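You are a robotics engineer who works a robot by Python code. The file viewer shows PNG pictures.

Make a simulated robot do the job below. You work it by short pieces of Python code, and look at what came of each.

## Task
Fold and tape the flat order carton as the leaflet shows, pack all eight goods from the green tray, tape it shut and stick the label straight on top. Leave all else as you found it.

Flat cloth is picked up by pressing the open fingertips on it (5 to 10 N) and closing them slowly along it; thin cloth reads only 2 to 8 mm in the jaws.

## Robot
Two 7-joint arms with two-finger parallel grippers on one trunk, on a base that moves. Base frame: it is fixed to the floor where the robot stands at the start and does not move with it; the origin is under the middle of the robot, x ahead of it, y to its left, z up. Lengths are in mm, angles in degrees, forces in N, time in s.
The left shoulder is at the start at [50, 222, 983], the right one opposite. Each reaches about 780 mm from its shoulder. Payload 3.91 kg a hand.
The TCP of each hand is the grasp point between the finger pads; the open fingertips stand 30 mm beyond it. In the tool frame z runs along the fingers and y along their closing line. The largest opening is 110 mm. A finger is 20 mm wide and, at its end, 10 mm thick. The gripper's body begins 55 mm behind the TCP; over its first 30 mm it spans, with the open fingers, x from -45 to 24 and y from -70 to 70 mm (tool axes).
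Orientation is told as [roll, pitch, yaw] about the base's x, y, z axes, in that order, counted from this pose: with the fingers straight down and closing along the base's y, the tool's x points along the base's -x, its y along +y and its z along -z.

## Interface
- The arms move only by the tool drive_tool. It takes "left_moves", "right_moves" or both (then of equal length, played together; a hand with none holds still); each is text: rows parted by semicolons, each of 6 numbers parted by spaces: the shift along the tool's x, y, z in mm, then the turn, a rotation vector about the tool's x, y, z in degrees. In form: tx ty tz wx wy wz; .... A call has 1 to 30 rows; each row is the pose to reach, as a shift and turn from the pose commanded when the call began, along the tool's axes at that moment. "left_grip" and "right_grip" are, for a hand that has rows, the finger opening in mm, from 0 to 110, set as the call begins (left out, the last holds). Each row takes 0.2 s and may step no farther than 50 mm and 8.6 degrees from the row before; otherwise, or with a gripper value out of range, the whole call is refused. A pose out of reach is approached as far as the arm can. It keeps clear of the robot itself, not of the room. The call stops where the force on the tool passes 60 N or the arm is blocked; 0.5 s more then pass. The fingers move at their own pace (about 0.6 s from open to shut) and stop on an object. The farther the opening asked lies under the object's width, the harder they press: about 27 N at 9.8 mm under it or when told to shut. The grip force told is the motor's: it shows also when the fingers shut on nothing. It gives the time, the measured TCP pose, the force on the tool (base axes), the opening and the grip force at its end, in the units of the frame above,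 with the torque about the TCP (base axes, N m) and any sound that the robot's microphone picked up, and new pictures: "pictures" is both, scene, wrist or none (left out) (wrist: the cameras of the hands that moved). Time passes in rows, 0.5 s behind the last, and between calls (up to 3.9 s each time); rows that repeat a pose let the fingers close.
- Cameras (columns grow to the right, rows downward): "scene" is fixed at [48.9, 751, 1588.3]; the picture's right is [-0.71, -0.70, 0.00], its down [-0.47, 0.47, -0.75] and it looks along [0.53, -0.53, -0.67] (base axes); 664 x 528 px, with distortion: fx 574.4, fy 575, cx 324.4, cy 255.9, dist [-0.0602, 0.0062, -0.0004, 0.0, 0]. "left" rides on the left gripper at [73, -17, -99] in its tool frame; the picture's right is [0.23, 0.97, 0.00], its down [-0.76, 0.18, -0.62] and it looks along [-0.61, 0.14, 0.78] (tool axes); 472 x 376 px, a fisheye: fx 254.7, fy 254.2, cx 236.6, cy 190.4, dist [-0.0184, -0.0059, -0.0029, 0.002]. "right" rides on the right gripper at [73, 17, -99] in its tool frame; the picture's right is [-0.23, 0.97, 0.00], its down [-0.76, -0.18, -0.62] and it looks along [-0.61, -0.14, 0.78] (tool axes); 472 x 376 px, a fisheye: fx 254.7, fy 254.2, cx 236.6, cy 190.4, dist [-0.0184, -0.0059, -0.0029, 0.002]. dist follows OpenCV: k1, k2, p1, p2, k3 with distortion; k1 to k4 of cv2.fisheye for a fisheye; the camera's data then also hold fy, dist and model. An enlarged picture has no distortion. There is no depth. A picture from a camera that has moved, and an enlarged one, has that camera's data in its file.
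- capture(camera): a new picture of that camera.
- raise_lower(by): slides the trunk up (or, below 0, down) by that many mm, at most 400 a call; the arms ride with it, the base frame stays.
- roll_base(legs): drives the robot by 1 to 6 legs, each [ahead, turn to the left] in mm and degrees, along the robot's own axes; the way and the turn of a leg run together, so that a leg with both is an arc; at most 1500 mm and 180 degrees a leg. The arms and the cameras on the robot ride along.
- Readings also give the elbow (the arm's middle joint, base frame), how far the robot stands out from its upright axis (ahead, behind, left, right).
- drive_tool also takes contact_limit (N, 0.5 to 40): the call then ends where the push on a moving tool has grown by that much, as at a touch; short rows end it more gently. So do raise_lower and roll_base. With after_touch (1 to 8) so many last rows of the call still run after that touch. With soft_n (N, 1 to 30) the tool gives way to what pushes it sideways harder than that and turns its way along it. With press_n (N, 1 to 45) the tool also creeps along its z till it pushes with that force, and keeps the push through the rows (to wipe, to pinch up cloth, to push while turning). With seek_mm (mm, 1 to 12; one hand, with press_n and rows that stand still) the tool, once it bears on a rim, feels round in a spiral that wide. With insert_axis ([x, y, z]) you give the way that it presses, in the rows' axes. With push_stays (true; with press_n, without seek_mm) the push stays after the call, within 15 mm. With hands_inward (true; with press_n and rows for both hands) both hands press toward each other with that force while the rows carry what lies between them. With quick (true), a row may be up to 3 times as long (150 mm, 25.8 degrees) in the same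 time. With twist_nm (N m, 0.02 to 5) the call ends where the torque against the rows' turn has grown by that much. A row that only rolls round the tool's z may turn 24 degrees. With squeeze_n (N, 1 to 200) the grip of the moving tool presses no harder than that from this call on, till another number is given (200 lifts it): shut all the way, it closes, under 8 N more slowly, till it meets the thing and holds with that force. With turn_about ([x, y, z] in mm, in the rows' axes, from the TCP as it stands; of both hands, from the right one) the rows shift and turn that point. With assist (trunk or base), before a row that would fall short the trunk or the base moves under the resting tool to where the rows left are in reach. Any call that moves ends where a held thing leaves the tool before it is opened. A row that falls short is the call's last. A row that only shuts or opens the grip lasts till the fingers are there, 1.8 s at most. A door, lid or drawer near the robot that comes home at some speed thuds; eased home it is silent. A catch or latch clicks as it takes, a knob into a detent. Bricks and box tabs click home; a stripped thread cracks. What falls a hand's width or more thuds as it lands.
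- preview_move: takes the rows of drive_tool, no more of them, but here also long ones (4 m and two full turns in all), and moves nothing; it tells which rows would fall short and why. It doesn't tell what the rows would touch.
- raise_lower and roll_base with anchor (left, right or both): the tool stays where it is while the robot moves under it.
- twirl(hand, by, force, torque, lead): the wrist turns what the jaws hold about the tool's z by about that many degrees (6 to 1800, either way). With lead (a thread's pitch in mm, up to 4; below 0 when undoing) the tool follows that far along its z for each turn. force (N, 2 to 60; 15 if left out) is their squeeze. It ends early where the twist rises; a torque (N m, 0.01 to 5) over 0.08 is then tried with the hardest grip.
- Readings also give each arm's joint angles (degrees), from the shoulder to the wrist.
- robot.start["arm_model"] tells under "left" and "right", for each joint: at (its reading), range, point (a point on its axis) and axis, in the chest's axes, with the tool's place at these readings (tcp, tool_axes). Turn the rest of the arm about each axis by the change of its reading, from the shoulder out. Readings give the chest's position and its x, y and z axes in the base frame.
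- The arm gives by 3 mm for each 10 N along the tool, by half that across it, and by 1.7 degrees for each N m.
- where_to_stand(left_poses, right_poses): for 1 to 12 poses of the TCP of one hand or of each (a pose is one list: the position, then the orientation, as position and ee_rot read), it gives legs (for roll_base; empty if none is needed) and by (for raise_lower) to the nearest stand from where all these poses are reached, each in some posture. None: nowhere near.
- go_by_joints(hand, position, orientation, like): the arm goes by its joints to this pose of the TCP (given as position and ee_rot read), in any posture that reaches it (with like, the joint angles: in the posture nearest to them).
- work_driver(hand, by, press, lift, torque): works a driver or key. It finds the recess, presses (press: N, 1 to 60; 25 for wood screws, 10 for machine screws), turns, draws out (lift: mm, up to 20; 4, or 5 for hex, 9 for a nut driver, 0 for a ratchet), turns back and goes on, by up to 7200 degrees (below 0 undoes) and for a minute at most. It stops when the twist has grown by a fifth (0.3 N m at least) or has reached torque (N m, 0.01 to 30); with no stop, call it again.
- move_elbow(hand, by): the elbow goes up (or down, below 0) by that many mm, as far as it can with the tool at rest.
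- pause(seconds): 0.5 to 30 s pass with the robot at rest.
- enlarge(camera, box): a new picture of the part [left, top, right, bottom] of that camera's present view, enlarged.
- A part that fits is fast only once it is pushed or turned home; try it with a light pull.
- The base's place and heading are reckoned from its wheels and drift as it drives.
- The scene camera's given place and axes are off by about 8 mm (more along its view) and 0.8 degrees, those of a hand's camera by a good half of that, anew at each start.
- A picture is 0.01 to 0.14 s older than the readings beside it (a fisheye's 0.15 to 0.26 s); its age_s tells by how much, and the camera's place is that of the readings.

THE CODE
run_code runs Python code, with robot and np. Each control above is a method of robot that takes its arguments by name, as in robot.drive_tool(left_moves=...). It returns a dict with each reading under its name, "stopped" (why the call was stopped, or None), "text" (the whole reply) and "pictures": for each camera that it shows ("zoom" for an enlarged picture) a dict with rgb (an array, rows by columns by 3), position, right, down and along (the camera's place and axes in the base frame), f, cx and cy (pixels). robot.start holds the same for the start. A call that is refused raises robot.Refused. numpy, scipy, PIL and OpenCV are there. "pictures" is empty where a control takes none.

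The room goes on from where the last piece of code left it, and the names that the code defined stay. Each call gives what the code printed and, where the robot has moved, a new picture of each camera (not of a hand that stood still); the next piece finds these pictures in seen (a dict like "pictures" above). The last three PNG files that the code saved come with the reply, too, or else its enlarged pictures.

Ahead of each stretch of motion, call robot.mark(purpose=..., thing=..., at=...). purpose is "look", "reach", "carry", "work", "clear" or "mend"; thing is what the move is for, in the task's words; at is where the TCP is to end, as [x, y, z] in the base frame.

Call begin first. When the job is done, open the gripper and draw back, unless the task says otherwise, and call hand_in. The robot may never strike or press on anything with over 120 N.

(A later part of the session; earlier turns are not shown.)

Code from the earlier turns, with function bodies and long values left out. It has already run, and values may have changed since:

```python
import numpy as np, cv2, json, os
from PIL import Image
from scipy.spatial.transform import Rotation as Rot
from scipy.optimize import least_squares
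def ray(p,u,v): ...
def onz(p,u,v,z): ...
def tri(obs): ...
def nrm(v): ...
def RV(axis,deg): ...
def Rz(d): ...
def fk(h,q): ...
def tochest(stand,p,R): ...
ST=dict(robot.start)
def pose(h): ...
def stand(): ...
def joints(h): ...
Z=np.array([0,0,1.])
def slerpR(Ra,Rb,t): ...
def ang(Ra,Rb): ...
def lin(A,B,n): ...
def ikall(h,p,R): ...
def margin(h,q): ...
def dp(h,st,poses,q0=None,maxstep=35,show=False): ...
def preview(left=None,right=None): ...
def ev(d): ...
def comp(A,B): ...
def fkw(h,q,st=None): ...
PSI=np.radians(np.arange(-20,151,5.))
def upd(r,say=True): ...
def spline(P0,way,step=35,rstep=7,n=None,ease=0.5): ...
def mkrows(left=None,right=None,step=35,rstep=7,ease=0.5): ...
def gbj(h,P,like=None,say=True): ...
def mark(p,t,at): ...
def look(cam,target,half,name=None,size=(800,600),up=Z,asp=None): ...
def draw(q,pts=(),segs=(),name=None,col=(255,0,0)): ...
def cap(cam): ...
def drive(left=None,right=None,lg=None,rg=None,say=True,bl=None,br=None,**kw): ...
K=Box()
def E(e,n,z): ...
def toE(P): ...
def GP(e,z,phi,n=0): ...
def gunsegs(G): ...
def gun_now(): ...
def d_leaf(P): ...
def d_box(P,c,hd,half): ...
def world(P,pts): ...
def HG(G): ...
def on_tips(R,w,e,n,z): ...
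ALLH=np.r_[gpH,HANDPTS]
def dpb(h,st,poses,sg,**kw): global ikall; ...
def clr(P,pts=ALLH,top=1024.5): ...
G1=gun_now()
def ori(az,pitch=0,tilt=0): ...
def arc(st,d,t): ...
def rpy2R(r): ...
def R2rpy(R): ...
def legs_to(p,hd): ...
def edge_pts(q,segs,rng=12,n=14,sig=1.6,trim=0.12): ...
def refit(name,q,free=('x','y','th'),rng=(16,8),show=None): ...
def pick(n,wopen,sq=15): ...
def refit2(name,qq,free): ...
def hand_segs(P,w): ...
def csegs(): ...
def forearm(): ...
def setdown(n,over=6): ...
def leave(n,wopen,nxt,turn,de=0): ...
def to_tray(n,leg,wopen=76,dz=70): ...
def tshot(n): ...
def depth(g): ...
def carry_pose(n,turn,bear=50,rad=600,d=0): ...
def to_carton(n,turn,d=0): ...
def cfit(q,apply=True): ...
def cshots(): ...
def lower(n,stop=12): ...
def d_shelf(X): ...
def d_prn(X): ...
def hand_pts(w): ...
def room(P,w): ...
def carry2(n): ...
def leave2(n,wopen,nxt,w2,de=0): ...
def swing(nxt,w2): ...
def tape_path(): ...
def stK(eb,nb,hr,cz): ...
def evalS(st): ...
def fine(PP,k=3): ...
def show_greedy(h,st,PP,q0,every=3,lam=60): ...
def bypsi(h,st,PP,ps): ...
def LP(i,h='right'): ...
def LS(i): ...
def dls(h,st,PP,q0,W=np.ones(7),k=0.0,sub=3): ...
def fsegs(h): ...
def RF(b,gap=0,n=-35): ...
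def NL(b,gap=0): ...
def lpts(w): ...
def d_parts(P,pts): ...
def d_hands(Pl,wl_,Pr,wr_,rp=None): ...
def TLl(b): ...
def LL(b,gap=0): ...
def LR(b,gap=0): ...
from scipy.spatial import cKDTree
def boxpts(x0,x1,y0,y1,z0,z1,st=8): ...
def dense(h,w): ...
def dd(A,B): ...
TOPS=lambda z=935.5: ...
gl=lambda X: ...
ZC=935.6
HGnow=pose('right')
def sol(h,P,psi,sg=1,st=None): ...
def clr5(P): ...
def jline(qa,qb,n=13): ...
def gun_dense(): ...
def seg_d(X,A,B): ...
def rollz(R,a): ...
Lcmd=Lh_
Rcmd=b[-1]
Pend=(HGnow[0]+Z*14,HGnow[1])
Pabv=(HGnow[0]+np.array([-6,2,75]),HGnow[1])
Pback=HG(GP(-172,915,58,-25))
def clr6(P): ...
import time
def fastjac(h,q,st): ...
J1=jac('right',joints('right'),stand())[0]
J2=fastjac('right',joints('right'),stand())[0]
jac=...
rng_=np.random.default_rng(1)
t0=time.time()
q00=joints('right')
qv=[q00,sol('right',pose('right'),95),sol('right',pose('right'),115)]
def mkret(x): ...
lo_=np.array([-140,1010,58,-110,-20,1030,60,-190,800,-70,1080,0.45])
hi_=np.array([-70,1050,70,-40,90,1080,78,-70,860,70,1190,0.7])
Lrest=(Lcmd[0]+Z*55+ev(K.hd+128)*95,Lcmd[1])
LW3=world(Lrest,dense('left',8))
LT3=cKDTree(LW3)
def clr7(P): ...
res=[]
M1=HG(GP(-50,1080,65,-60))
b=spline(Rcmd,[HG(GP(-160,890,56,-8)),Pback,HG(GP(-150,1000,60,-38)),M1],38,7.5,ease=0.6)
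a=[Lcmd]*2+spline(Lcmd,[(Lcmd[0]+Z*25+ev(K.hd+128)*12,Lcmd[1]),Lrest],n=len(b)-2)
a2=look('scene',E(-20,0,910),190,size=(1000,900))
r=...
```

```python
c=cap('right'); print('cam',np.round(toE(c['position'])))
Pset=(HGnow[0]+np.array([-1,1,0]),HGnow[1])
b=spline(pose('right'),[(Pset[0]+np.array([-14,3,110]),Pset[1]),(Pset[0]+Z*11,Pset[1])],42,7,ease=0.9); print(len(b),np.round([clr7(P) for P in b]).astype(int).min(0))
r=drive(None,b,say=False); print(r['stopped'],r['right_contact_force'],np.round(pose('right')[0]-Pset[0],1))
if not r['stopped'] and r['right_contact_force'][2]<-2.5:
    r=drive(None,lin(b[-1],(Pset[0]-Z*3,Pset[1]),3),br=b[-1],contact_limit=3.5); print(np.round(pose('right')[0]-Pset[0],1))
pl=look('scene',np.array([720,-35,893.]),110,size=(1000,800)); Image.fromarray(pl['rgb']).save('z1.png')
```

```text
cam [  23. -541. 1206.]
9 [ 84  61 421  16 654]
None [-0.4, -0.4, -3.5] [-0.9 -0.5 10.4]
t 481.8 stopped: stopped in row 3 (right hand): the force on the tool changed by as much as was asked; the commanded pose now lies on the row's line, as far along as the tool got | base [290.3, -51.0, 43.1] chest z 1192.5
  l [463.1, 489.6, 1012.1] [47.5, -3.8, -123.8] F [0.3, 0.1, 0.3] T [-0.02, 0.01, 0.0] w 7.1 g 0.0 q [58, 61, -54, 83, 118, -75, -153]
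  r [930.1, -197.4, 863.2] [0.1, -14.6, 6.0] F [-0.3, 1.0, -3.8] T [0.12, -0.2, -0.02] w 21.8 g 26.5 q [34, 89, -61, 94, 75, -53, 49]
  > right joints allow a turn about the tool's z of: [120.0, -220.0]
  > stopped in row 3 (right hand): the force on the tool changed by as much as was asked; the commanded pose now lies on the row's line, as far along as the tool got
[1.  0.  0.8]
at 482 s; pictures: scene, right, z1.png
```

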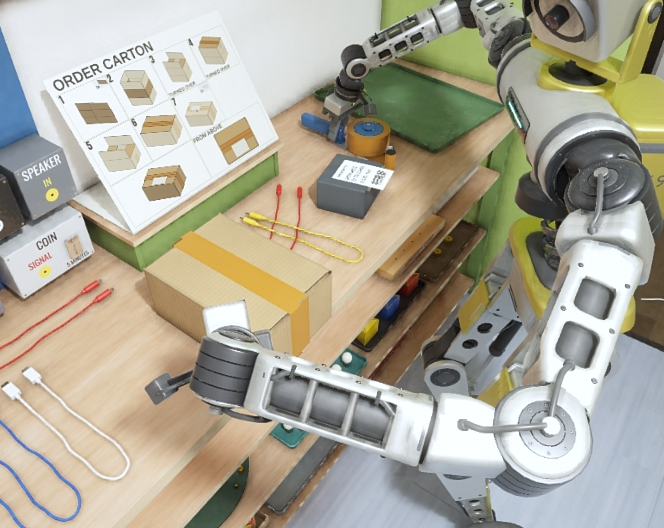

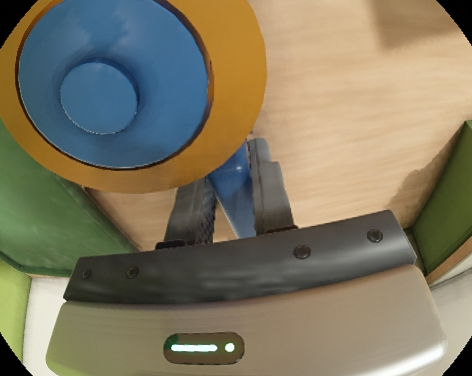

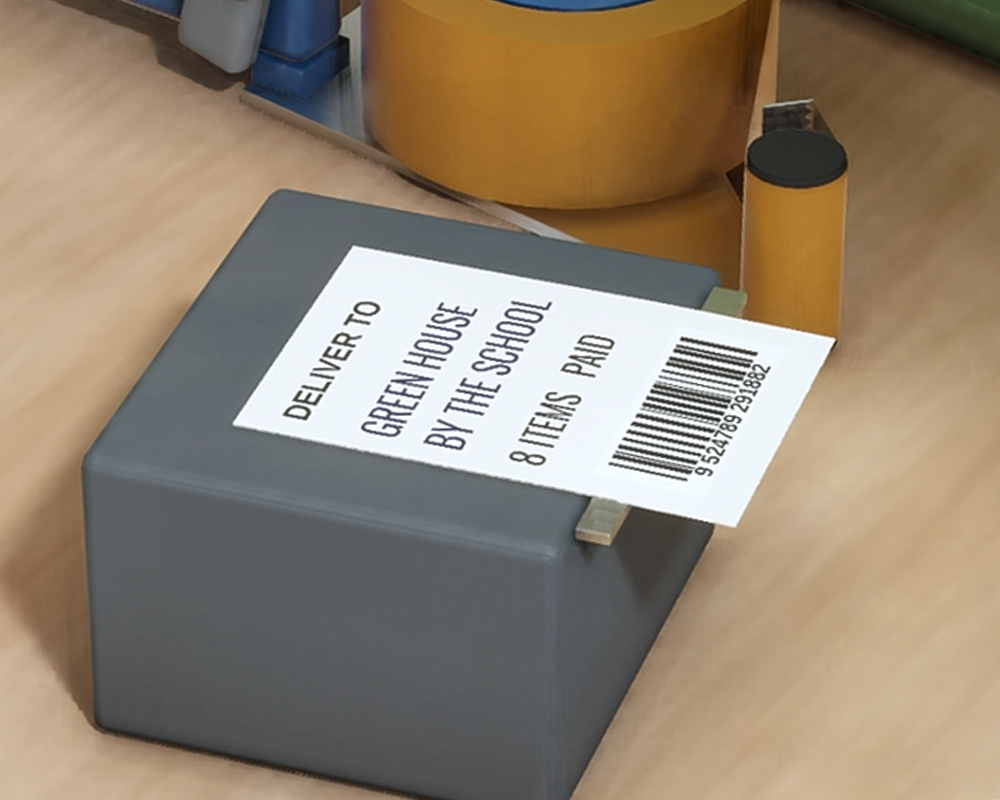

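```python
LC=[(354,247),(835,339),(735,527),(232,423)]
for z in (890,895,900):
    X=np.array([onz(pl,u,v,z) for u,v in LC]); print(z,np.round(X[:,:2]).tolist(),np.round([np.linalg.norm(X[i]-X[(i+1)%4]) for i in range(4)],1))
o,d=ray(pl,97,728); Xb=onz(pl,97,728,820); o,d=ray(pl,84,465); t=((Xb-o)[:2]@d[:2])/(d[:2]@d[:2]); print('printer corner',np.round(Xb),'top',np.round(o+d*t))
X=np.array([onz(pl,u,v,895) for u,v in LC]); cL=X.mean(0); xl=nrm(X[0]+X[3]-X[1]-X[2]); azL=np.degrees(np.arctan2(xl[1],xl[0])); print(cL,azL,'bar',np.round(Rz(azL).T@(onz(pl,628,507,895)-cL),1),np.round(Rz(azL).T@(onz(pl,555,553,893)-cL),1))
LB=(cL+np.array([-3,-6,0]),Rz(azL-1.3))
def lgrasp(gam,cs,ins=13):
    """hand in the label frame; gam: turn of the finger direction from the label's long axis; cs: camera side"""
    zd=ev(gam); x=ev(gam+90)*cs; R=np.c_[x,np.cross(zd,x),zd]
    a=abs(gam); tip=np.array([-57+np.interp(a,[0,30,45,60,90],[ins,15,15,15,12]),-np.sign(gam)*np.interp(a,[0,20,45,90],[0,18,24,24]),0])
    return tip-30*zd,R
def ltarget(side,tilt=7.5,dz=0):
    R=Rz(K.hd)@RV([0,1,0],tilt); far=E(57,side*46.5,ZC+0.5+dz); return far-R@[57,0,0],R
def bestq(h,P,st=None):
    st=st or stand(); q,el=ikall(h,*tochest(st,*P))
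    if q is None: return -99,None,None
    m=margin(h,q); EL=el@Rz(st[2]).T+[st[0],st[1],st[3]]; k=np.argmax(m-0.3*np.maximum(0,1000-EL[:,2])); return round(m[k]),np.round(q[k]).astype(int).tolist(),np.round(EL[k]).astype(int).tolist()
for h,gams,side in (('right',(0,30,45,60,90),-1),('left',(0,-30,-45,-60,-90),1)):
    for gam in gams:
        for cs in (1,-1):
            g=lgrasp(gam,cs); Pp=comp(LB,g); Pt=comp(ltarget(side),g); D=dense(h,0)
            body=D[D[:,2]<-50]; dc=d_box(world(Pt,body),E(0,0,878),K.hd,np.array([135,94,58])).min()
            print(h,gam,cs,'pick',*bestq(h,Pp),'place',*bestq(h,Pt),'carton',round(dc))
```

```text
890 [[790.0, -64.0], [682.0, -106.0], [653.0, -34.0], [762.0, 7.0]] [115.5  77.5 116.1  76.6]
895 [[784.0, -59.0], [677.0, -100.0], [649.0, -29.0], [757.0, 12.0]] [114.7  77.  115.3  76.1]
900 [[779.0, -53.0], [673.0, -94.0], [644.0, -23.0], [751.0, 18.0]] [113.8  76.4 114.4  75.5]
printer corner [773.  41. 820.] top [773.  41. 891.]
[716.7  -43.73 895.  ] 20.89105202780545 bar [-34.4  39.1   0. ] [-24.4  57.7  -2. ]
right 0 1 pick 18 [-48, 29, -28, 126, 78, 66, 20] [438, -405, 1002] place -4 [45, -17, -86, 68, 144, 119, 6] [551, 36, 998] carton -3
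right 0 -1 pick 18 [-48, 29, -28, 126, -102, -66, 20] [438, -405, 1002] place -4 [45, -17, -86, 68, 144, 119, -174] [551, 36, 998] carton -3
right 30 1 pick 20 [-40, 74, -46, 124, 79, 76, 46] [632, -420, 1109] place 10 [51, 7, -99, 103, 147, 105, 9] [659, -34, 1004] carton -5
right 30 -1 pick 20 [-40, 74, -46, 124, 79, 76, -134] [632, -420, 1109] place 10 [51, 7, -99, 103, -33, -105, 9] [659, -34, 1004] carton -4
right 45 1 pick 26 [-34, 84, -52, 118, 70, 74, 60] [666, -405, 1145] place 23 [50, 19, -99, 112, 141, 87, 9] [690, -88, 1004] carton 20
right 45 -1 pick 26 [-35, 84, -52, 118, 70, 74, -120] [666, -405, 1146] place 28 [50, 19, -99, 112, -39, -87, 9] [691, -88, 1004] carton 6
right 60 1 pick 18 [-48, 88, -34, 112, 56, 70, 76] [677, -400, 1165] place 28 [47, 30, -95, 115, 136, 65, 12] [711, -142, 1009] carton 38
right 60 -1 pick 17 [-49, 88, -33, 112, 56, 70, -104] [677, -400, 1165] place 28 [47, 30, -95, 116, -44, -65, 12] [711, -142, 1009] carton 28
right 90 1 pick 43 [-23, 86, -42, 96, 19, 72, 110] [681, -394, 1156] place 36 [38, 42, -76, 108, 96, 14, 49] [712, -211, 1010] carton 62
right 90 -1 pick 43 [-23, 86, -42, 96, 19, 72, -70] [681, -394, 1156] place 36 [38, 42, -76, 108, 96, 14, -131] [712, -211, 1010] carton 62
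left 0 1 pick -9 [41, -32, -129, 70, 146, 99, -161] [400, 123, 998] place 34 [21, 49, -47, 110, -17, -11, -24] [89, 363, 1006] carton -3
left 0 -1 pick -9 [41, -32, -129, 70, 146, 99, 19] [400, 123, 998] place 34 [45, 57, -79, 110, 126, 22, 26] [106, 409, 1069] carton -3
left -30 1 pick 14 [52, -9, -124, 93, -50, -68, 21] [378, 253, 1002] place 62 [29, 43, -36, 82, -47, 46, 6] [133, 371, 1001] carton -4
left -30 -1 pick 14 [52, -9, -124, 93, 130, 68, 21] [378, 253, 1003] place 51 [22, 31, -16, 82, 113, -57, 15] [156, 331, 960] carton -5
left -45 1 pick 25 [50, 2, -115, 94, -64, -43, 26] [343, 294, 995] place 52 [66, 45, -94, 61, 2, 63, -22] [192, 428, 1099] carton 6
left -45 -1 pick 25 [50, 2, -115, 94, 116, 43, 26] [343, 294, 995] place 40 [36, 31, -27, 61, 124, -75, 5] [198, 367, 993] carton 20
left -60 1 pick 29 [52, 6, -110, 90, 88, 24, -126] [333, 312, 1002] place 23 [68, 27, -99, 29, 2, 92, -20] [278, 406, 1088] carton 28
left -60 -1 pick 29 [52, 6, -110, 90, 88, 24, 54] [333, 312, 1002] place 20 [58, 25, -56, 29, 144, -95, -10] [273, 391, 1055] carton 38
left -90 1 pick 24 [52, 1, -98, 67, -9, 43, -31] [356, 293, 1007] place -99 None None carton 62
left -90 -1 pick 23 [52, 1, -98, 67, -9, 43, 149] [356, 293, 1007] place -99 None None carton 62
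at 482 s; pictures: none, as the robot has not moved
```

```python
gL_=lgrasp(50,1); Ppin=comp(LB,gL_); print(np.round(Ppin[0]),R2rpy(Ppin[1]))
GUNW=world(gun_now(),gun_dense()); GT=cKDTree(GUNW); PRN=lambda X:d_box(X,np.array([770,35,856])-54*ev(20)-59*ev(110),20,np.array([54,59,37]))
def clrR(P,w=30):
    X=world(P,dense('right',w)); tab=d_box(X,(575+400)*ev(8.4)+Z*805,8.4,np.array([400,1500,15]))
    return np.round([GT.query(X)[0].min(),PRN(X).min(),tab.min(),d_box(X,E(0,0,878),K.hd,np.array([135,94,58])).min(),d_leaf(X).min()]).astype(int)
print('at pinch',clrR(Ppin))
P0=pose('right'); Pu=(P0[0]-P0[1][:,2]*85+np.array([-20,0,45]),P0[1]); bu=spline(P0,[(P0[0]-P0[1][:,2]*50,P0[1]),Pu],n=5); qa=dls('right',stand(),bu,joints('right'))[-1]; print(np.round(qa))
for back,up,pt in ((70,40,0),(70,80,15),(90,110,25),(60,130,35)):
    R=RV(Ppin[1][:,0],pt*np.sign((np.cross(Ppin[1][:,0],Ppin[1][:,2]))[2])*-1)@Ppin[1]; Pq=(Ppin[0]-back*Ppin[1][:,2]+Z*up,R)
    q,el=ikall('right',*tochest(stand(),*Pq)); m=margin('right',q); k=np.argmin(np.abs(q-[-20,88,-52,118,70,60,60]).sum(1)-np.minimum(m,20)*3); qb=q[k]
    J=jline(qa,qb,11); print(back,up,pt,np.round(R[:,2],2),np.round(qb),round(m[k]),np.array([clrR(P) for P in J]).min(0),[np.round(P[0]).astype(int).tolist() for P in J[::2]])
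    bb=spline(Pq,[(Ppin[0]-45*Ppin[1][:,2],Ppin[1]),Ppin],n=8); Q=dls('right',stand(),bb,qb); print('   pinch',np.round(Q[-1]),round(margin('right',Q).min()))
Lhov=(E(120,-28,1040),ori(K.hd,-15)); a=spline(pose('left'),[(E(-60,70,1045),slerpR(pose('left')[1],Lhov[1],0.55)),Lhov],42,7.5,ease=0.7)
Q=dls('left',stand(),a,joints('left')); print(len(a),np.round(Q[::3]).tolist(),np.round(Q[-1]),'cam',np.round(toE(Lhov[0]+Lhov[1]@[73,-17,-99])),preview(a,None)['text'][:200])
print(min(d_box(world(P,dense('left',40)),E(0,0,878),K.hd,np.array([135,94,58])).min() for P in a),d_leaf(world(Lhov,dense('left',40))).min())
```

```text
[ 672. -115.  895.] [ 90.     0.   -20.41]
at pinch [ 45   8  18 344 242]
[ 41. 105. -54. 111.  85. -65.  50.]
70 40 0 [0.35 0.94 0.  ] [  66.  107. -155.  119.   50.   74.   74.] -8 [  1  13  10 390 109] [[889, -200, 990], [886, -186, 927], [851, -173, 885], [791, -163, 870], [718, -163, 887], [647, -180, 935]]
   pinch [  76.   74. -172.  116.   78.   90.   59.] -32
70 80 15 [ 0.34  0.91 -0.26] [  36.  122. -124.  134.   52.   58.   79.] 10 [  3  36  37 401 129] [[889, -200, 990], [874, -195, 939], [832, -189, 905], [771, -183, 897], [704, -179, 921], [647, -180, 975]]
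   pinch [  52.   85. -142.  116.   71.   79.   62.] 2
90 110 25 [ 0.32  0.85 -0.42] [  29.  137. -116.  141.   46.   51.   90.] 3 [  4  77  63 424 144] [[889, -200, 990], [874, -213, 951], [833, -221, 926], [771, -221, 924], [702, -213, 950], [640, -199, 1005]]
   pinch [  64.   82. -155.  116.   72.   81.   61.] -12
60 130 35 [ 0.29  0.77 -0.57] [ 16. 145. -98. 150.  56.  42.  92.] -6 [ 26  79  87 400 144] [[889, -200, 990], [866, -210, 961], [823, -214, 946], [765, -210, 949], [703, -195, 976], [651, -171, 1025]]
   pinch [  44.   85. -133.  116.   70.   78.   63.] -1
11 [[60.0, 60.0, -55.0, 84.0, 116.0, -76.0, -153.0], [71.0, 50.0, -60.0, 88.0, 101.0, -81.0, -151.0], [81.0, 27.0, -70.0, 78.0, 85.0, -85.0, -154.0], [88.0, -1.0, -76.0, 44.0, 78.0, -83.0, -170.0]] [  90.   -9.  -77.   32.   77.  -82. -176.] cam [ 165.  -11. 1155.] left hand would fall short: row 11 (row 11: joint 7 at its end (1 is at the shoulder); short by 8.0 mm and 1.0 degrees; another posture of the arm reaches the last pose; with assist the robot looks fo
60.019931717308836 136.76759231651462
at 482 s; pictures: scene
```

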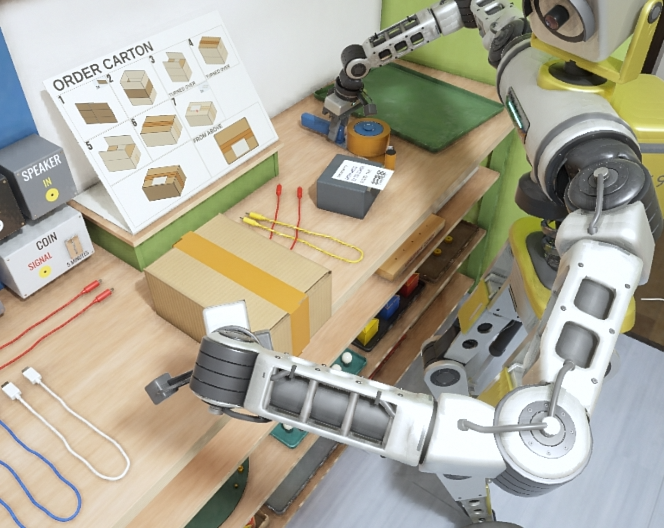

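```python
x,y,h=ST['robot x, y, heading']
def lab_seq(g):
    Pp=comp(LB,g); pre=(Pp[0]-70*Pp[1][:,2]+Z*15,Pp[1]); Pt=comp(ltarget(-1),g); Ph=comp(ltarget(-1,4,45),g)
    out=(Pp[0]-25*LB[1][:,0]+Z*45,Pp[1])
    return [pre,Pp,out]+lin((out[0]+Z*50,out[1]),(Ph[0]+Z*15,Ph[1]),5)+[Pt,(Pt[0]-60*Pt[1][:,2],Pt[1])]
for hd in (43,33,25,18,10):
  for cz in (1192,1090):
    st=(x-3,y,hd,cz); o=[]
    for gam in (45,55,65):
        m,Q=dpb('right',st,lab_seq(lgrasp(gam,1)),1); o.append((gam,m,None if Q is None else np.round(Q[1]).astype(int).tolist(),None if Q is None else np.round(Q[-2]).astype(int).tolist()))
    print(hd,cz,o,'left',dp('left',st,[(E(120,-28,1040),ori(K.hd+30,-10))])[0])
```

```text
43 1192 [(45, -18, [-64, 27, 17, 118, -6, 38, 122], [12, 12, -61, 112, 124, 59, -17]), (55, -14, [44, 87, -130, 114, 64, 74, 69], [34, 27, -81, 115, 134, 63, 1]), (65, -5, [-7, -15, 73, 109, -86, 115, -177], [-14, -11, -21, 115, -153, 24, -124])] left -999
43 1090 [(45, -999, None, None), (55, -999, None, None), (65, -999, None, None)] left -999
33 1192 [(45, -3, [-40, 75, -29, 118, 59, 50, 69], [27, 10, -76, 105, 131, 63, -10]), (55, 3, [-31, 80, -36, 113, 49, 52, 83], [21, 14, -68, 108, 135, 45, -16]), (65, 7, [43, 84, -112, 108, 46, 59, 90], [49, 24, -94, 108, 136, 49, 13])] left 29
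33 1090 [(45, -999, None, None), (55, -999, None, None), (65, -999, None, None)] left 24
25 1192 [(45, 3, [31, 77, -99, 116, 69, 52, 66], [36, 5, -86, 100, 136, 63, -5]), (55, 7, [16, 78, -78, 111, 48, 47, 86], [28, 9, -75, 103, 137, 43, -14]), (65, 9, [27, 77, -85, 106, 33, 50, 103], [55, 15, -100, 103, 137, 46, 17])] left 37
25 1090 [(45, -999, None, None), (55, -999, None, None), (65, -5, [-10, -1, 38, 123, -82, 94, -156], [-3, -22, -34, 115, -164, 44, -116])] left 31
18 1192 [(45, 6, [42, 71, -106, 114, 68, 47, 69], [40, -1, -91, 96, 139, 61, -2]), (55, 10, [33, 71, -90, 109, 44, 42, 92], [33, 4, -81, 98, 139, 41, -11]), (65, 15, [51, 69, -107, 103, 34, 48, 105], [59, 8, -104, 97, 137, 43, 22])] left 36
18 1090 [(45, -999, None, None), (55, -17, [-4, 82, -38, 127, 36, 28, 107], [44, 2, -78, 110, 158, 54, -23]), (65, -3, [-4, -3, 31, 120, -87, 97, -155], [1, -22, -39, 110, -163, 43, -114])] left 29
10 1192 [(45, 10, [48, 63, -106, 111, 65, 40, 74], [37, -7, -90, 90, 138, 52, -6]), (55, 15, [50, 62, -105, 105, 44, 40, 96], [41, -2, -90, 92, 141, 40, -3]), (65, 19, [54, 60, -105, 98, 27, 46, 114], [48, 2, -94, 91, 138, 29, 8])] left 35
10 1090 [(45, -15, [14, 72, -54, 129, 54, 16, 87], [36, -11, -78, 102, 151, 59, -29]), (55, -8, [77, 72, -120, 122, 52, 32, 98], [52, -3, -86, 104, 161, 51, -15]), (65, -1, [0, 0, 18, 115, -88, 93, -155], [7, -20, -47, 104, -161, 40, -107])] left 29
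at 482 s; pictures: none, as the robot has not moved
```

```python
Lpress=[on_tips(ori(K.hd+40,-25),30,e,-46,ZC) for e in (50,0,-45)]
st0=(x-3.5,y,h,1192); res=[]
for d_ in (-60,-110,-160,-210):
  for t_ in (-10,-20,-30,-40):
    st=arc(st0,d_,t_); o=[]
    for gam in (45,60):
        m,Q=dpb('right',st,lab_seq(lgrasp(gam,1)),1); o.append((gam,m,None if Q is None else np.round(Q[1]).astype(int).tolist()))
    print(d_,t_,np.round(st[:3]),o,'press',dp('left',st,Lpress)[0],'look',dp('left',st,[(E(130,-28,1040),ori(K.hd+30,-20))])[0])
```

```text
-60 -10 [240. -88.  33.] [(45, 6, [30, 78, -96, 114, 76, 55, 65]), (60, 13, [15, 79, -73, 106, 47, 49, 94])] press 39 look -999
-60 -20 [237. -84.  23.] [(45, 11, [49, 69, -109, 110, 75, 48, 69]), (60, 16, [42, 69, -94, 101, 41, 44, 102])] press 32 look 40
-60 -30 [234. -79.  13.] [(45, 15, [54, 59, -108, 104, 70, 40, 76]), (60, 17, [50, 58, -97, 94, 31, 41, 113])] press 23 look 41
-60 -40 [233. -74.   3.] [(45, 7, [55, 48, -104, 97, 59, 34, 88]), (60, 13, [57, 45, -102, 85, 26, 42, 122])] press 15 look 39
-110 -10 [ 200. -119.   33.] [(45, 12, [40, 73, -100, 109, 79, 50, 68]), (60, 16, [29, 74, -81, 100, 46, 45, 99])] press 33 look -999
-110 -20 [ 195. -111.   23.] [(45, 18, [50, 64, -103, 103, 75, 43, 74]), (60, 17, [45, 63, -91, 93, 37, 42, 110])] press 39 look -999
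-110 -30 [ 191. -102.   13.] [(45, 12, [53, 53, -101, 96, 66, 36, 84]), (60, 18, [50, 51, -91, 84, 25, 41, 123])] press 35 look 38
-110 -40 [188. -93.   3.] [(45, 3, [54, 41, -97, 87, 50, 31, 99]), (60, 7, [60, 37, -102, 74, 25, 45, 127])] press 26 look 41
-160 -10 [ 161. -150.   33.] [(45, 18, [44, 68, -97, 103, 80, 45, 71]), (60, 17, [46, 68, -94, 92, 49, 45, 102])] press 15 look -999
-160 -20 [ 153. -138.   23.] [(45, 16, [50, 58, -97, 95, 72, 38, 80]), (60, 22, [46, 56, -87, 83, 31, 41, 119])] press 41 look -999
-160 -30 [ 147. -126.   13.] [(45, 6, [52, 46, -95, 86, 58, 32, 94]), (60, 11, [59, 42, -100, 73, 31, 45, 124])] press 39 look -999
-160 -40 [ 143. -113.    3.] [(45, -5, [57, 34, -97, 76, 45, 33, 108]), (60, -3, [64, 27, -107, 59, 29, 51, 131])] press 38 look 28
-210 -10 [ 122. -180.   33.] [(45, 17, [45, 62, -92, 94, 79, 40, 77]), (60, 23, [47, 61, -90, 83, 44, 43, 111])] press -999 look -999
-210 -20 [ 112. -165.   23.] [(45, 9, [55, 51, -99, 85, 71, 37, 87]), (60, 14, [57, 48, -97, 72, 36, 45, 121])] press -999 look -999
-210 -30 [ 104. -149.   13.] [(45, -6, [56, 39, -95, 74, 53, 33, 103]), (60, -7, [63, 33, -106, 57, 34, 51, 129])] press 40 look -999
-210 -40 [  98. -132.    3.] [(45, -999, None), (60, -999, None)] press 42 look -999
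at 482 s; pictures: none, as the robot has not moved
```

```python
st1=arc(st0,-80,-24); print(np.round(st1))
def ride(P,sa,sb): B=Rz(sb[2]-sa[2]); return np.array([sb[0],sb[1],0])+B@(P[0]-[sa[0],sa[1],0]),B@P[1]
gL_=lgrasp(50,1); Ppin=comp(LB,gL_)
def pitched(P,pt):  # fingers tipped down by pt
    ax=np.cross(Z,P[1][:,2]); return RV(ax,pt)@P[1]
P0=pose('right'); Pu=(np.array([890,-150,1030.]),P0[1]); bu=spline(P0,[(P0[0]-P0[1][:,2]*55,P0[1]),Pu],n=6); qa=dls('right',stand(),bu,joints('right'))[-1]; Pu1=ride(Pu,stand(),st1); print(np.round(qa),np.round(Pu1[0]))
pre=(Ppin[0]-55*Ppin[1][:,2]+Z*6,Ppin[1])
for mid in ([680,-300,1000],[720,-260,1030],[640,-330,980]):
  for s_ in (0.5,0.8):
    b=spline(Pu1,[(np.array(mid,float),slerpR(Pu1[1],pre[1],s_)),pre,Ppin],44,7.8,ease=0.2); Q=dls('right',st1,fine([Pu1]+b,2),qa,sub=2)
    print(mid,s_,len(b),np.round(Q[-1]),round(margin('right',Q).min()),'jump',round(np.abs(np.diff(Q,axis=0)).max()),'elbow',np.round(fkw('right',Q[-1],st1)[2][3]))
for back,up,pt in ((70,70,0),(90,100,10),(110,120,15)):
    Pq=(Ppin[0]-back*Ppin[1][:,2]+Z*up,pitched(Ppin,pt))
    for ps in (75,90,100):
        qb=sol('right',Pq,ps,1,st1); J=[fkw('right',qa+(qb-qa)*t,st1)[:2] for t in np.linspace(0,1,11)]
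        bb=spline(Pq,[pre,Ppin],n=8); Q=dls('right',st1,bb,qb,sub=2)
        print(back,up,pt,ps,np.round(qb),np.array([clrR(P) for P in J]).min(0),'zmin',round(min(P[0][2] for P in J)),'pinch',np.round(Q[-1]),round(margin('right',Q).min()))
```

```text
[ 219.  -92.   19. 1192.]
[ 45.  95. -43. 111.  82. -82.  55.] [ 727. -427. 1030.]
[680, -300, 1000] 0.5 18 [  72.   57. -133.  102.  256.  -53. -101.] -92 jump 17 elbow [ 571. -461. 1127.]
[680, -300, 1000] 0.8 17 [  70.   58. -129.  102.  254.  -51. -101.] -90 jump 12 elbow [ 566. -466. 1122.]
[720, -260, 1030] 0.5 18 [ 42.  64. -92. 102. 236. -38. -92.] -72 jump 24 elbow [ 518. -496. 1080.]
[720, -260, 1030] 0.8 17 [  51.   63. -104.  102.  242.  -41.  -95.] -78 jump 13 elbow [ 532. -490. 1093.]
[640, -330, 980] 0.5 18 [ 180.  128. -216.  102.  179.  -25.  -49.] -69 jump 15 elbow [ 430. -496. 1001.]
[640, -330, 980] 0.8 17 [ 183.  126. -220.  102.  185.  -25.  -54.] -73 jump 21 elbow [ 438. -499. 1008.]
70 70 0 75 [154. 117. 173. 117.  -3.  27. 141.] [ 96  76  82 405 289] zmin 740 pinch [177. 131. 150. 102. -13.  26. 141.] -23
70 70 0 90 [164. 105. 155. 117.  28.  30. 114.] [ 96  76  88 406 289] zmin 746 pinch [185. 124. 137. 102.  11.  26. 121.] -15
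70 70 0 100 [ 13.  82. -58. 117.  44.  35. 101.] [ 34  66  84 406 239] zmin 945 pinch [ 19.  61. -62. 102.  35.  29. 103.] 29
90 100 10 75 [ 138.  114. -164.  126.  -32.   23.  176.] [109 110 128 427 298] zmin 995 pinch [ 171.  140. -197.  102.  -39.   31.  161.] -50
90 100 10 90 [ 125.  102. -158.  126.    8.   20.  140.] [ 90 110 128 427 288] zmin 993 pinch [ 181.  127. -217.  102.    1.   25.  130.] -70
90 100 10 100 [  86.   95. -125.  126.   34.   23.  117.] [ 74 106 117 427 274] zmin 977 pinch [  70.   58. -129.  102.   74.   51.   79.] 11
110 120 15 75 [ 126.  115. -147.  130.  -45.   27. -167.] [135 138 154 447 323] zmin 1015 pinch [ 170.  143. -194.  102.  -45.   33. -195.] -47
110 120 15 90 [  99.  105. -128.  130.  -10.   20.  162.] [122 138 154 447 306] zmin 1015 pinch [ 183.  126. -219.  102.    5.   25.  126.] -72
110 120 15 100 [ 61. 101. -96. 130.  19.  21. 136.] [107 137 149 447 295] zmin 1008 pinch [  60.   61. -116.  102.   68.   45.   82.] 17
at 482 s; pictures: none, as the robot has not moved
```

```python
b=[P0]*2+spline(P0,[(P0[0]-P0[1][:,2]*55,P0[1]),Pu],40,7,ease=0.6)
Lr=[ride(pose('left'),stand(),arc(st0,-80*t,-24*t)) for t in np.linspace(0,1,6)]
print('left over carton',[round(d_box(world(P,dense('left',8)),E(0,0,878),K.hd,np.array([135,94,58])).min()) for P in Lr])
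Rr_=[ride(Pu,stand(),arc(st0,-80*t,-24*t)) for t in np.linspace(0,1,6)]; print([clrR(P,46).min() for P in Rr_])
mark('clear','tape gun',Pu[0]); r=drive(None,b,rg=46,say=False); print(r['stopped'],r['right_contact_force'])
QP1=look('right',LB[0],130,size=(900,800),up=ev(20)); Image.fromarray(QP1['rgb']).save('z2.png')
if not r['stopped']:
    mark('reach','label',Ppin[0]); r=upd(robot.roll_base(legs=[[-80,-24]]))
    s=look('scene',np.array([760,-120,900.]),330,size=(1100,800)); draw(s,segs=gunsegs(G1)+fsegs('right'),name='z1.png')
```

```text
left over carton [70, 49, 45, 45, 45, 45]
[np.int64(110), np.int64(116), np.int64(117), np.int64(119), np.int64(147), np.int64(178)]
None [0.6, 0.5, 0.3]
t 486.5 stopped: None | base [222.1, -93.9, 19.5] chest z 1193.2
  l [596.1, 334.0, 1014.6] [47.5, -3.9, -147.4] F [0.4, 0.1, 0.1] T [0.03, 0.01, 0.0] w 7.1 g 0.1 q [58, 61, -54, 83, 118, -75, -153]
  r [731.9, -420.4, 1030.2] [0.1, -14.5, -18.0] F [0.2, -0.9, -0.4] T [-0.02, 0.01, 0.0] w 46.2 g 0.1 q [43, 95, -42, 111, 82, -82, 56]
at 487 s; pictures: scene, right, left, z2.png, z1.png
```

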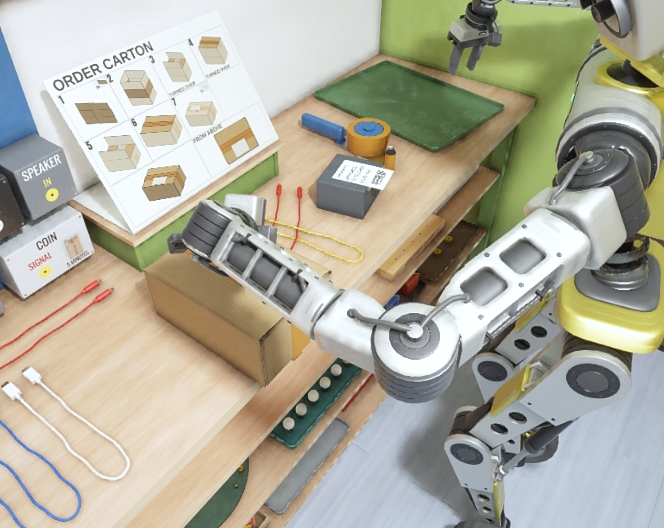

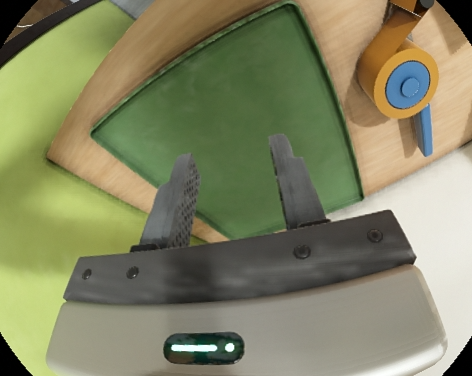

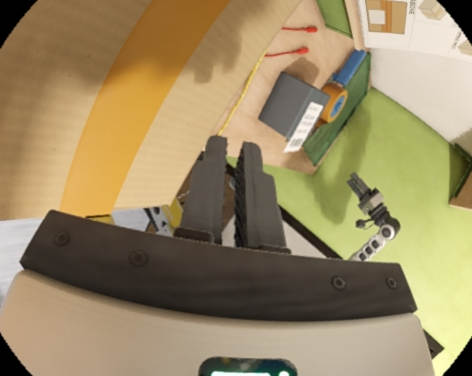

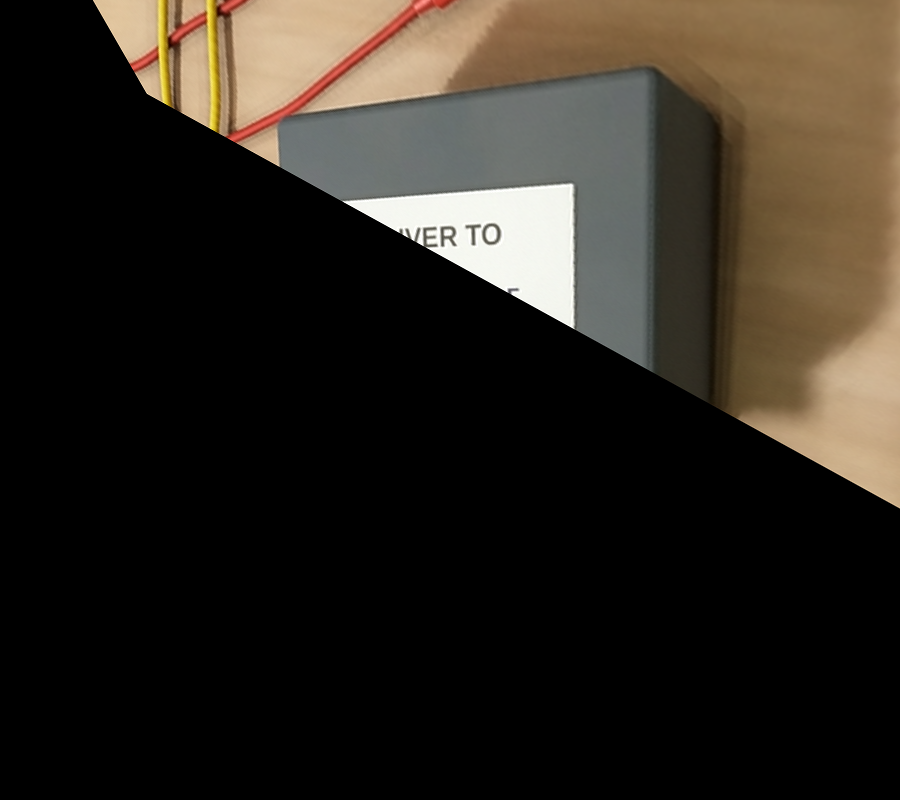

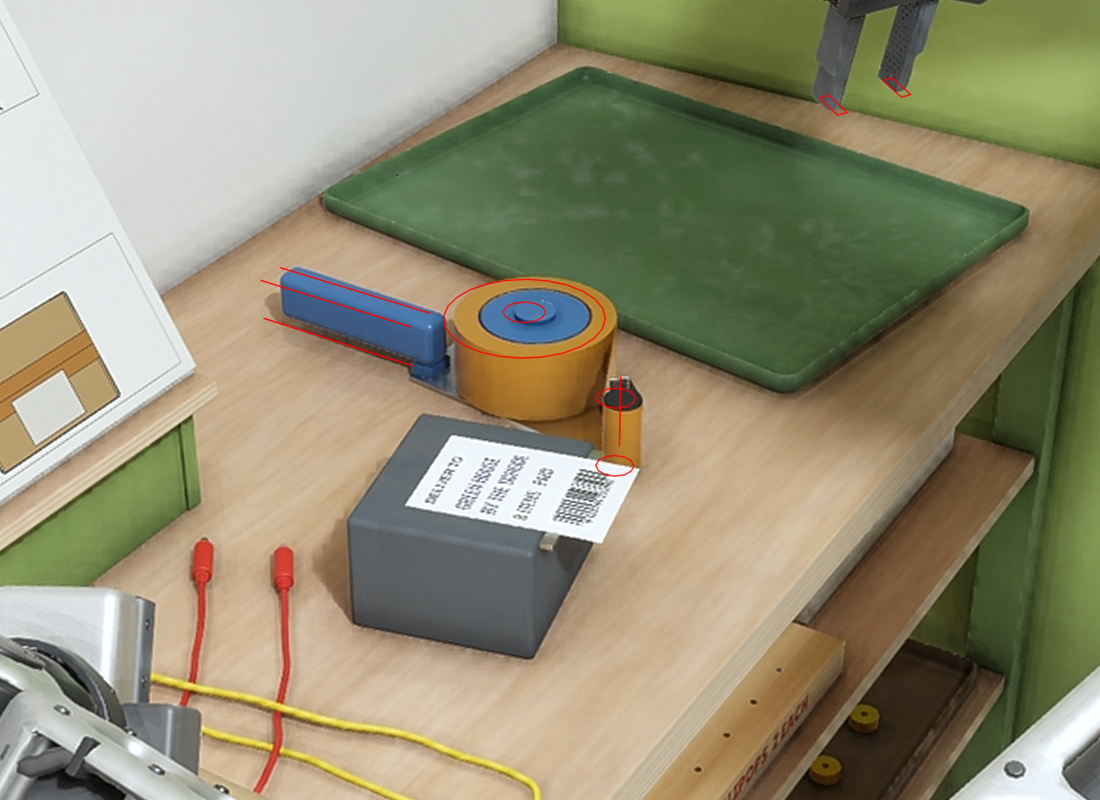

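```python
print('label corner by hand cam',np.round(LB[1].T@(onz(QP1,574,184,895)-LB[0]),1),np.round(LB[1].T@(onz(QP1,574,325,895)-LB[0]),1))
print('triangulated',tri([(QP1,574,184),(pl,354,247)]))
qa=joints('right'); cands=[]
for back,up,pt in ((80,85,5),(100,110,10),(115,135,15),(130,170,20)):
    Pq=(Ppin[0]-back*Ppin[1][:,2]+Z*up,pitched(Ppin,pt)); q,el=ikall('right',*tochest(stand(),*Pq)); best=None
    for k in np.where((margin('right',q)>10)&(q[:,5]>12)&(q[:,0]<90)&(q[:,4]>0))[0]:
        qb=q[k]; J=[fkw('right',qa+(qb-qa)*t)[:2] for t in np.linspace(0,1,9)]; C=np.array([clrR(P) for P in J]).min(0)
        Q=dls('right',stand(),spline(Pq,[pre,Ppin],n=8),qb,sub=2); sc=min(C.min(),70)+margin('right',Q).min()-0.05*np.abs(qb-qa).sum()
        if best is None or sc>best[0]: best=(sc,Pq,qb,C,Q[-1])
    if best: print(back,up,pt,np.round(best[2]),best[3],np.round(best[4])); cands.append(best)
mark('reach','label',Ppin[0])
for sc,Pq,qb,C,_ in cands:
    if C.min()<45: continue
    try: r=gbj('right',Pq,like=qb); break
    except robot.Refused as ex: print(ex)
```

```text
label corner by hand cam [ 59.5 -35.6   0. ] [ 23.1 -36.8   0. ]
triangulated (array([783.54, -61.27, 893.48]), [2.4, 2.4])
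80 85 5 [-38.  72.   3. 122.   8.  24. 135.] [ 58  81 108 417 232] [ -3.  51. -32. 103.  -6.  26. 134.]
100 110 10 [ -3. 102. -44. 128.  54.  34. 101.] [ 78 115 115 438 277] [  9.  59. -50. 103.  23.  27. 111.]
115 135 15 [ -4. 115. -43. 132.  59.  37. 102.] [109 145 135 455 302] [  7.  58. -47. 103.  19.  27. 114.]
t 489.8 stopped: None | base [221.9, -94.0, 19.5] chest z 1192.9
  l [596.1, 333.8, 1014.3] [47.5, -3.9, -147.4] F [-0.5, 0.4, -0.7] T [-0.02, -0.03, 0.01] w 7.1 g 0.0 q [58, 61, -53, 83, 118, -76, -153]
  r [643.9, -189.0, 980.2] [85.0, -0.2, -20.7] F [-0.4, -1.1, -0.2] T [0.0, 0.0, 0.01] w 46.2 g 0.0 q [-39, 73, 3, 123, 10, 24, 133]
at 490 s; pictures: scene, right
```

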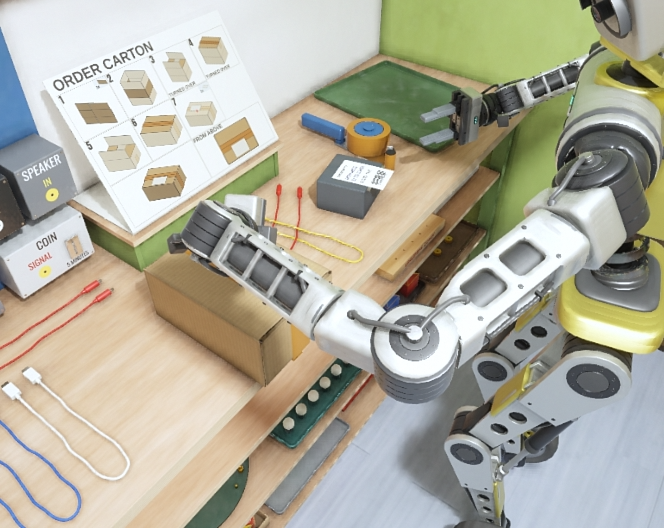

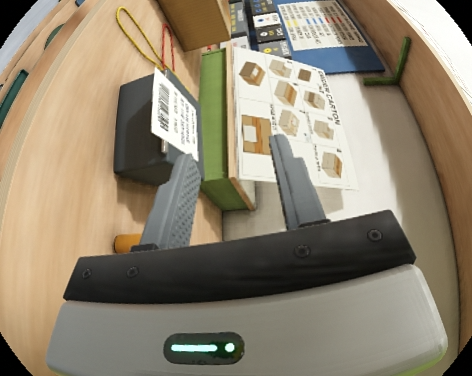

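```python
QP2=look('right',LB[0]-30*LB[1][:,0],85,size=(1000,800))
LSEG=lambda Lf:[(Lf[0]+Lf[1]@[57.5*a,38.3*b,0],Lf[0]+Lf[1]@[57.5*c,38.3*d,0]) for a,b,c,d in ((1,1,1,-1),(1,-1,-1,-1),(-1,-1,-1,1),(-1,1,1,1))]
draw(QP2,segs=LSEG(LB),name='z1.png')
print('elbow now',ST['right_elbow'])
def carry_lab(Pp,g):
    out=(Pp[0]-22*LB[1][:,0]+Z*14,Pp[1]); Ph=comp(ltarget(-1,4,40),g)
    return spline(Pp,[out,(out[0]+np.array([0,15,75]),out[1]),(np.array([640,90,1015.]),slerpR(Pp[1],Ph[1],0.5)),Ph],40,7,ease=0.3)
pre=(Ppin[0]-45*Ppin[1][:,2],Ppin[1]); Pt=comp(ltarget(-1),gL_)
full=spline(pose('right'),[(pre[0]-12*Ppin[1][:,2]+Z*22,pre[1]),pre,Ppin],n=8)+carry_lab(Ppin,gL_)+[Pt,(Pt[0]-60*Pt[1][:,2],Pt[1])]
for name,q0 in [('now',joints('right'))]+[(ps,None) for ps in (85,95,100)]:
    if q0 is None:
        q,el=ikall('right',*tochest(stand(),*pose('right'))); ps_=np.round(np.degrees(np.tile(PSI,4))); ks=[k for k in range(len(q)) if ps_[k]==name and q[k,5]>0 and q[k,0]<100]
        if not ks: continue
        q0=q[ks[0]]
    Q=dls('right',stand(),full,q0,sub=2); print(name,np.round(q0),'margin',round(margin('right',Q).min()))
    for q_ in list(Q[7::3])+[Q[-1]]: JP=fkw('right',q_)[2]; print('   ',np.round(q_).astype(int).tolist(),'elbow',np.round(JP[3]).astype(int).tolist(),'wrist',np.round(JP[5]).astype(int).tolist())
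```

```text
elbow now [403.3, -564.6, 1112.1]
now [-39.  73.   3. 123.  10.  24. 133.] margin 11
    [-2, 52, -33, 103, -4, 26, 133] elbow [428, -495, 1000] wrist [606, -293, 895]
    [-7, 61, -26, 121, 1, 14, 135] elbow [429, -524, 1039] wrist [585, -289, 976]
    [13, 51, -42, 125, -2, -6, 137] elbow [472, -474, 1004] wrist [575, -205, 1008]
    [24, 24, -53, 115, -8, -26, 132] elbow [498, -340, 944] wrist [553, -67, 1019]
    [23, 1, -54, 99, -22, -30, 131] elbow [458, -231, 923] wrist [518, 38, 1007]
    [17, -12, -51, 83, -35, -23, 136] elbow [409, -178, 922] wrist [494, 94, 968]
    [10, -4, -55, 99, -33, -29, 133] elbow [392, -228, 904] wrist [462, 43, 973]
85 [-38.  72.   3. 123.   8.  23. 134.] margin 11
    [-3, 52, -33, 103, -5, 26, 134] elbow [427, -494, 999] wrist [606, -293, 895]
    [-7, 60, -26, 121, 0, 14, 137] elbow [428, -524, 1038] wrist [585, -289, 976]
    [13, 51, -42, 125, -3, -6, 139] elbow [473, -475, 1004] wrist [575, -205, 1008]
    [25, 24, -54, 115, -9, -26, 134] elbow [500, -341, 946] wrist [553, -67, 1019]
    [23, 1, -55, 99, -22, -30, 133] elbow [462, -232, 924] wrist [518, 38, 1007]
    [18, -12, -52, 83, -35, -24, 137] elbow [413, -179, 922] wrist [494, 94, 968]
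    [11, -3, -55, 99, -34, -29, 135] elbow [396, -229, 904] wrist [462, 43, 973]
95 [-39.  81.  -1. 123.  31.  26. 114.] margin 6
    [2, 55, -40, 103, 9, 26, 123] elbow [443, -500, 1014] wrist [606, -293, 895]
    [-3, 63, -31, 121, 15, 15, 123] elbow [439, -527, 1050] wrist [585, -289, 976]
    [11, 50, -40, 125, 12, -6, 122] elbow [467, -472, 998] wrist [575, -205, 1008]
    [19, 20, -47, 115, 2, -26, 117] elbow [472, -329, 928] wrist [553, -67, 1019]
    [17, -4, -48, 99, -14, -27, 116] elbow [425, -218, 913] wrist [518, 38, 1007]
    [12, -17, -44, 83, -26, -20, 118] elbow [376, -166, 921] wrist [494, 94, 968]
    [4, -9, -48, 99, -25, -24, 116] elbow [353, -215, 903] wrist [462, 43, 973]
100 [-36.  85.  -7. 123.  40.  29. 106.] margin 6
    [2, 56, -41, 103, 10, 26, 122] elbow [445, -500, 1015] wrist [606, -293, 895]
    [-3, 64, -32, 121, 16, 15, 122] elbow [440, -527, 1051] wrist [585, -289, 976]
    [11, 50, -40, 125, 14, -6, 121] elbow [467, -472, 998] wrist [575, -205, 1008]
    [19, 19, -46, 115, 3, -26, 116] elbow [470, -328, 927] wrist [553, -67, 1019]
    [16, -4, -47, 99, -14, -27, 114] elbow [422, -217, 913] wrist [518, 38, 1007]
    [11, -17, -44, 83, -26, -19, 116] elbow [374, -165, 921] wrist [494, 94, 968]
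    [3, -9, -47, 99, -25, -24, 115] elbow [350, -214, 903] wrist [462, 43, 973]
at 490 s; pictures: z1.png
```

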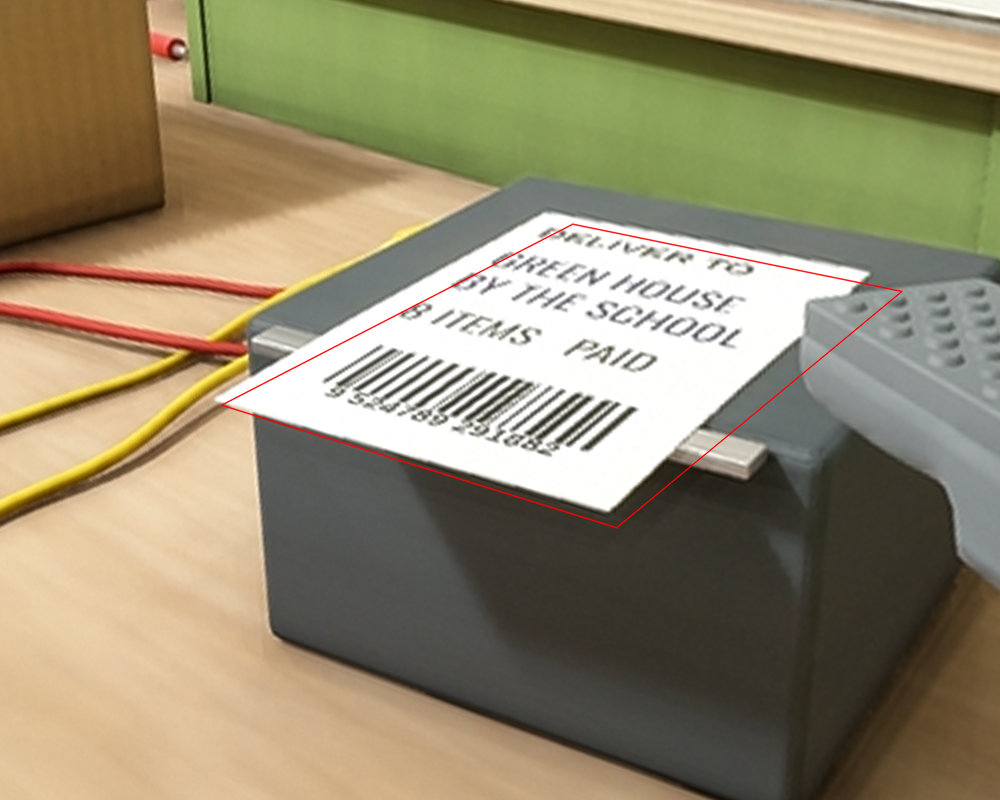

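```python
LCN=np.array([[57.5,38.3,0],[57.5,-38.3,0],[-57.5,-38.3,0],[-57.5,38.3,0]])
def fitlab(obs,L0,fixz=None,full=False):
    def mkL(x): return np.array([x[0],x[1],x[2] if fixz is None else fixz]),Rz(x[3])@(Rot.from_rotvec(np.radians([x[4],x[5],0])).as_matrix() if full else np.eye(3))
    def res(x):
        Lf=mkL(x); r=[]
        for q,i,u,v in obs: o,d=ray(q,u,v); r+=list(np.cross(Lf[0]+Lf[1]@LCN[i]-o,d))
        return r+[1e-3*(x[2]-L0[0][2]),1e-3*x[4],1e-3*x[5]]
    s=least_squares(res,[*L0[0],np.degrees(np.arctan2(L0[1][1,0],L0[1][0,0])),0,0]); print(np.round(s.x,1),'res',np.round(np.linalg.norm(s.fun[:-3].reshape(-1,3),axis=1),1)); return mkL(s.x)
ob2=[(QP2,0,543,212),(QP2,1,869,271),(QP2,2,610,512),(QP2,3,216,402)]
La=fitlab(ob2,LB); Lb_=fitlab(ob2,LB,894.5); print(LB[0])
LB=Lb_; Ppin=comp(LB,gL_); pre=(Ppin[0]-42*Ppin[1][:,2],Ppin[1])
Lhov=(E(135,-25,1035),ori(K.hd+35,-18))
a,b=mkrows([(E(50,-5,1030),slerpR(pose('left')[1],Lhov[1],0.6)),Lhov],[(pre[0]-14*Ppin[1][:,2]+Z*22,pre[1]),pre],30,7,0.7)
print(len(a),preview(a,b)['text'][:200],np.array([clrR(P,32) for P in b]).min(0),'cam',np.round(toE(Lhov[0]+Lhov[1]@[73,-17,-99])))
print(np.round(dls('left',stand(),a,joints('left'))[-1]),round(min(d_box(world(P,dense('left',40)),E(0,0,878),K.hd,np.array([135,94,58])).min() for P in a)),round(d_leaf(world(Lhov,dense('left',40))).min()))
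```

```text
[714.3 -43.5 895.3  22.4   0.    0. ] res [0.7 0.8 0.9 1. ]
[715.3 -42.2 895.   22.3   0.    0. ] res [0.9 1.  0.9 0.8]
[713.7  -49.73 895.  ]
9 every row is in reach [ 57  29  18 377 260] cam [ 157.   11. 1152.]
[  88.   16.  -78.   37.   67.  -83. -136.] 37 109
at 490 s; pictures: scene
```

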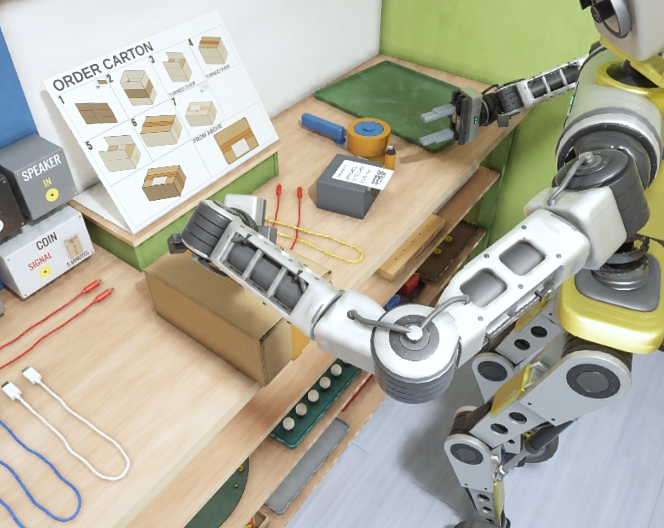

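```python
for e_,az_,pt_ in ((160,20,-22),(150,22,-20),(142,25,-18)):
    Lhov=(E(e_,-22,1030),ori(K.hd+az_,pt_))
    a,b=mkrows([(E(55,-5,1030),slerpR(pose('left')[1],Lhov[1],0.6)),Lhov],[(pre[0]-14*Ppin[1][:,2]+Z*22,pre[1]),pre],32,7,0.7)
    ql_=dls('left',stand(),a,joints('left'))[-1]; pv=preview(a,b)['text']; print(e_,np.round(ql_),pv[:60],'cam',np.round(toE(Lhov[0]+Lhov[1]@[73,-17,-99])),round(d_leaf(world(Lhov,dense('left',60))).min()))
    if 'every row' in pv and margin('left',ql_)>10: break
r=drive(a,b,lg=56,rg=30)
QT=look('left',E(134,0,900),70,size=(900,700),up=-ev(K.hd)); 
draw(QT,segs=[(E(133.5,-40,z),E(133.5,40,z)) for z in (933,883,820)],name='z1.png')
QP3=look('right',LB[0]-45*LB[1][:,0]-Z*5,70,size=(1000,700)); draw(QP3,segs=LSEG(LB),name='z2.png')
s=look('scene',Ppin[0],110,size=(900,700)); draw(s,segs=fsegs('right')+LSEG(LB),name='z3.png')
```

```text
160 [  88.   14.  -75.   30.   68.  -75. -155.] every row is in reach cam [ 183.    4. 1149.] 85
t 492.2 stopped: None | base [221.9, -94.0, 19.5] chest z 1190.2
  l [803.0, 356.5, 1029.3] [0.1, 22.1, -152.5] F [0.4, 0.7, -0.1] T [-0.01, -0.01, 0.02] w 56.2 g 0.0 q [88, 14, -75, 30, 68, -75, -156]
  r [663.9, -149.3, 895.2] [90.0, 0.2, -17.5] F [1.1, 1.1, -0.6] T [0.04, -0.01, 0.0] w 29.9 g 0.1 q [-6, 57, -30, 102, -3, 33, 134]
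  > left joints allow a turn about the tool's z of: [10.0, -330.0]
  > right joints allow a turn about the tool's z of: [70.0, -350.0]
at 492 s; pictures: scene, right, left, z1.png, z2.png, z3.png
```

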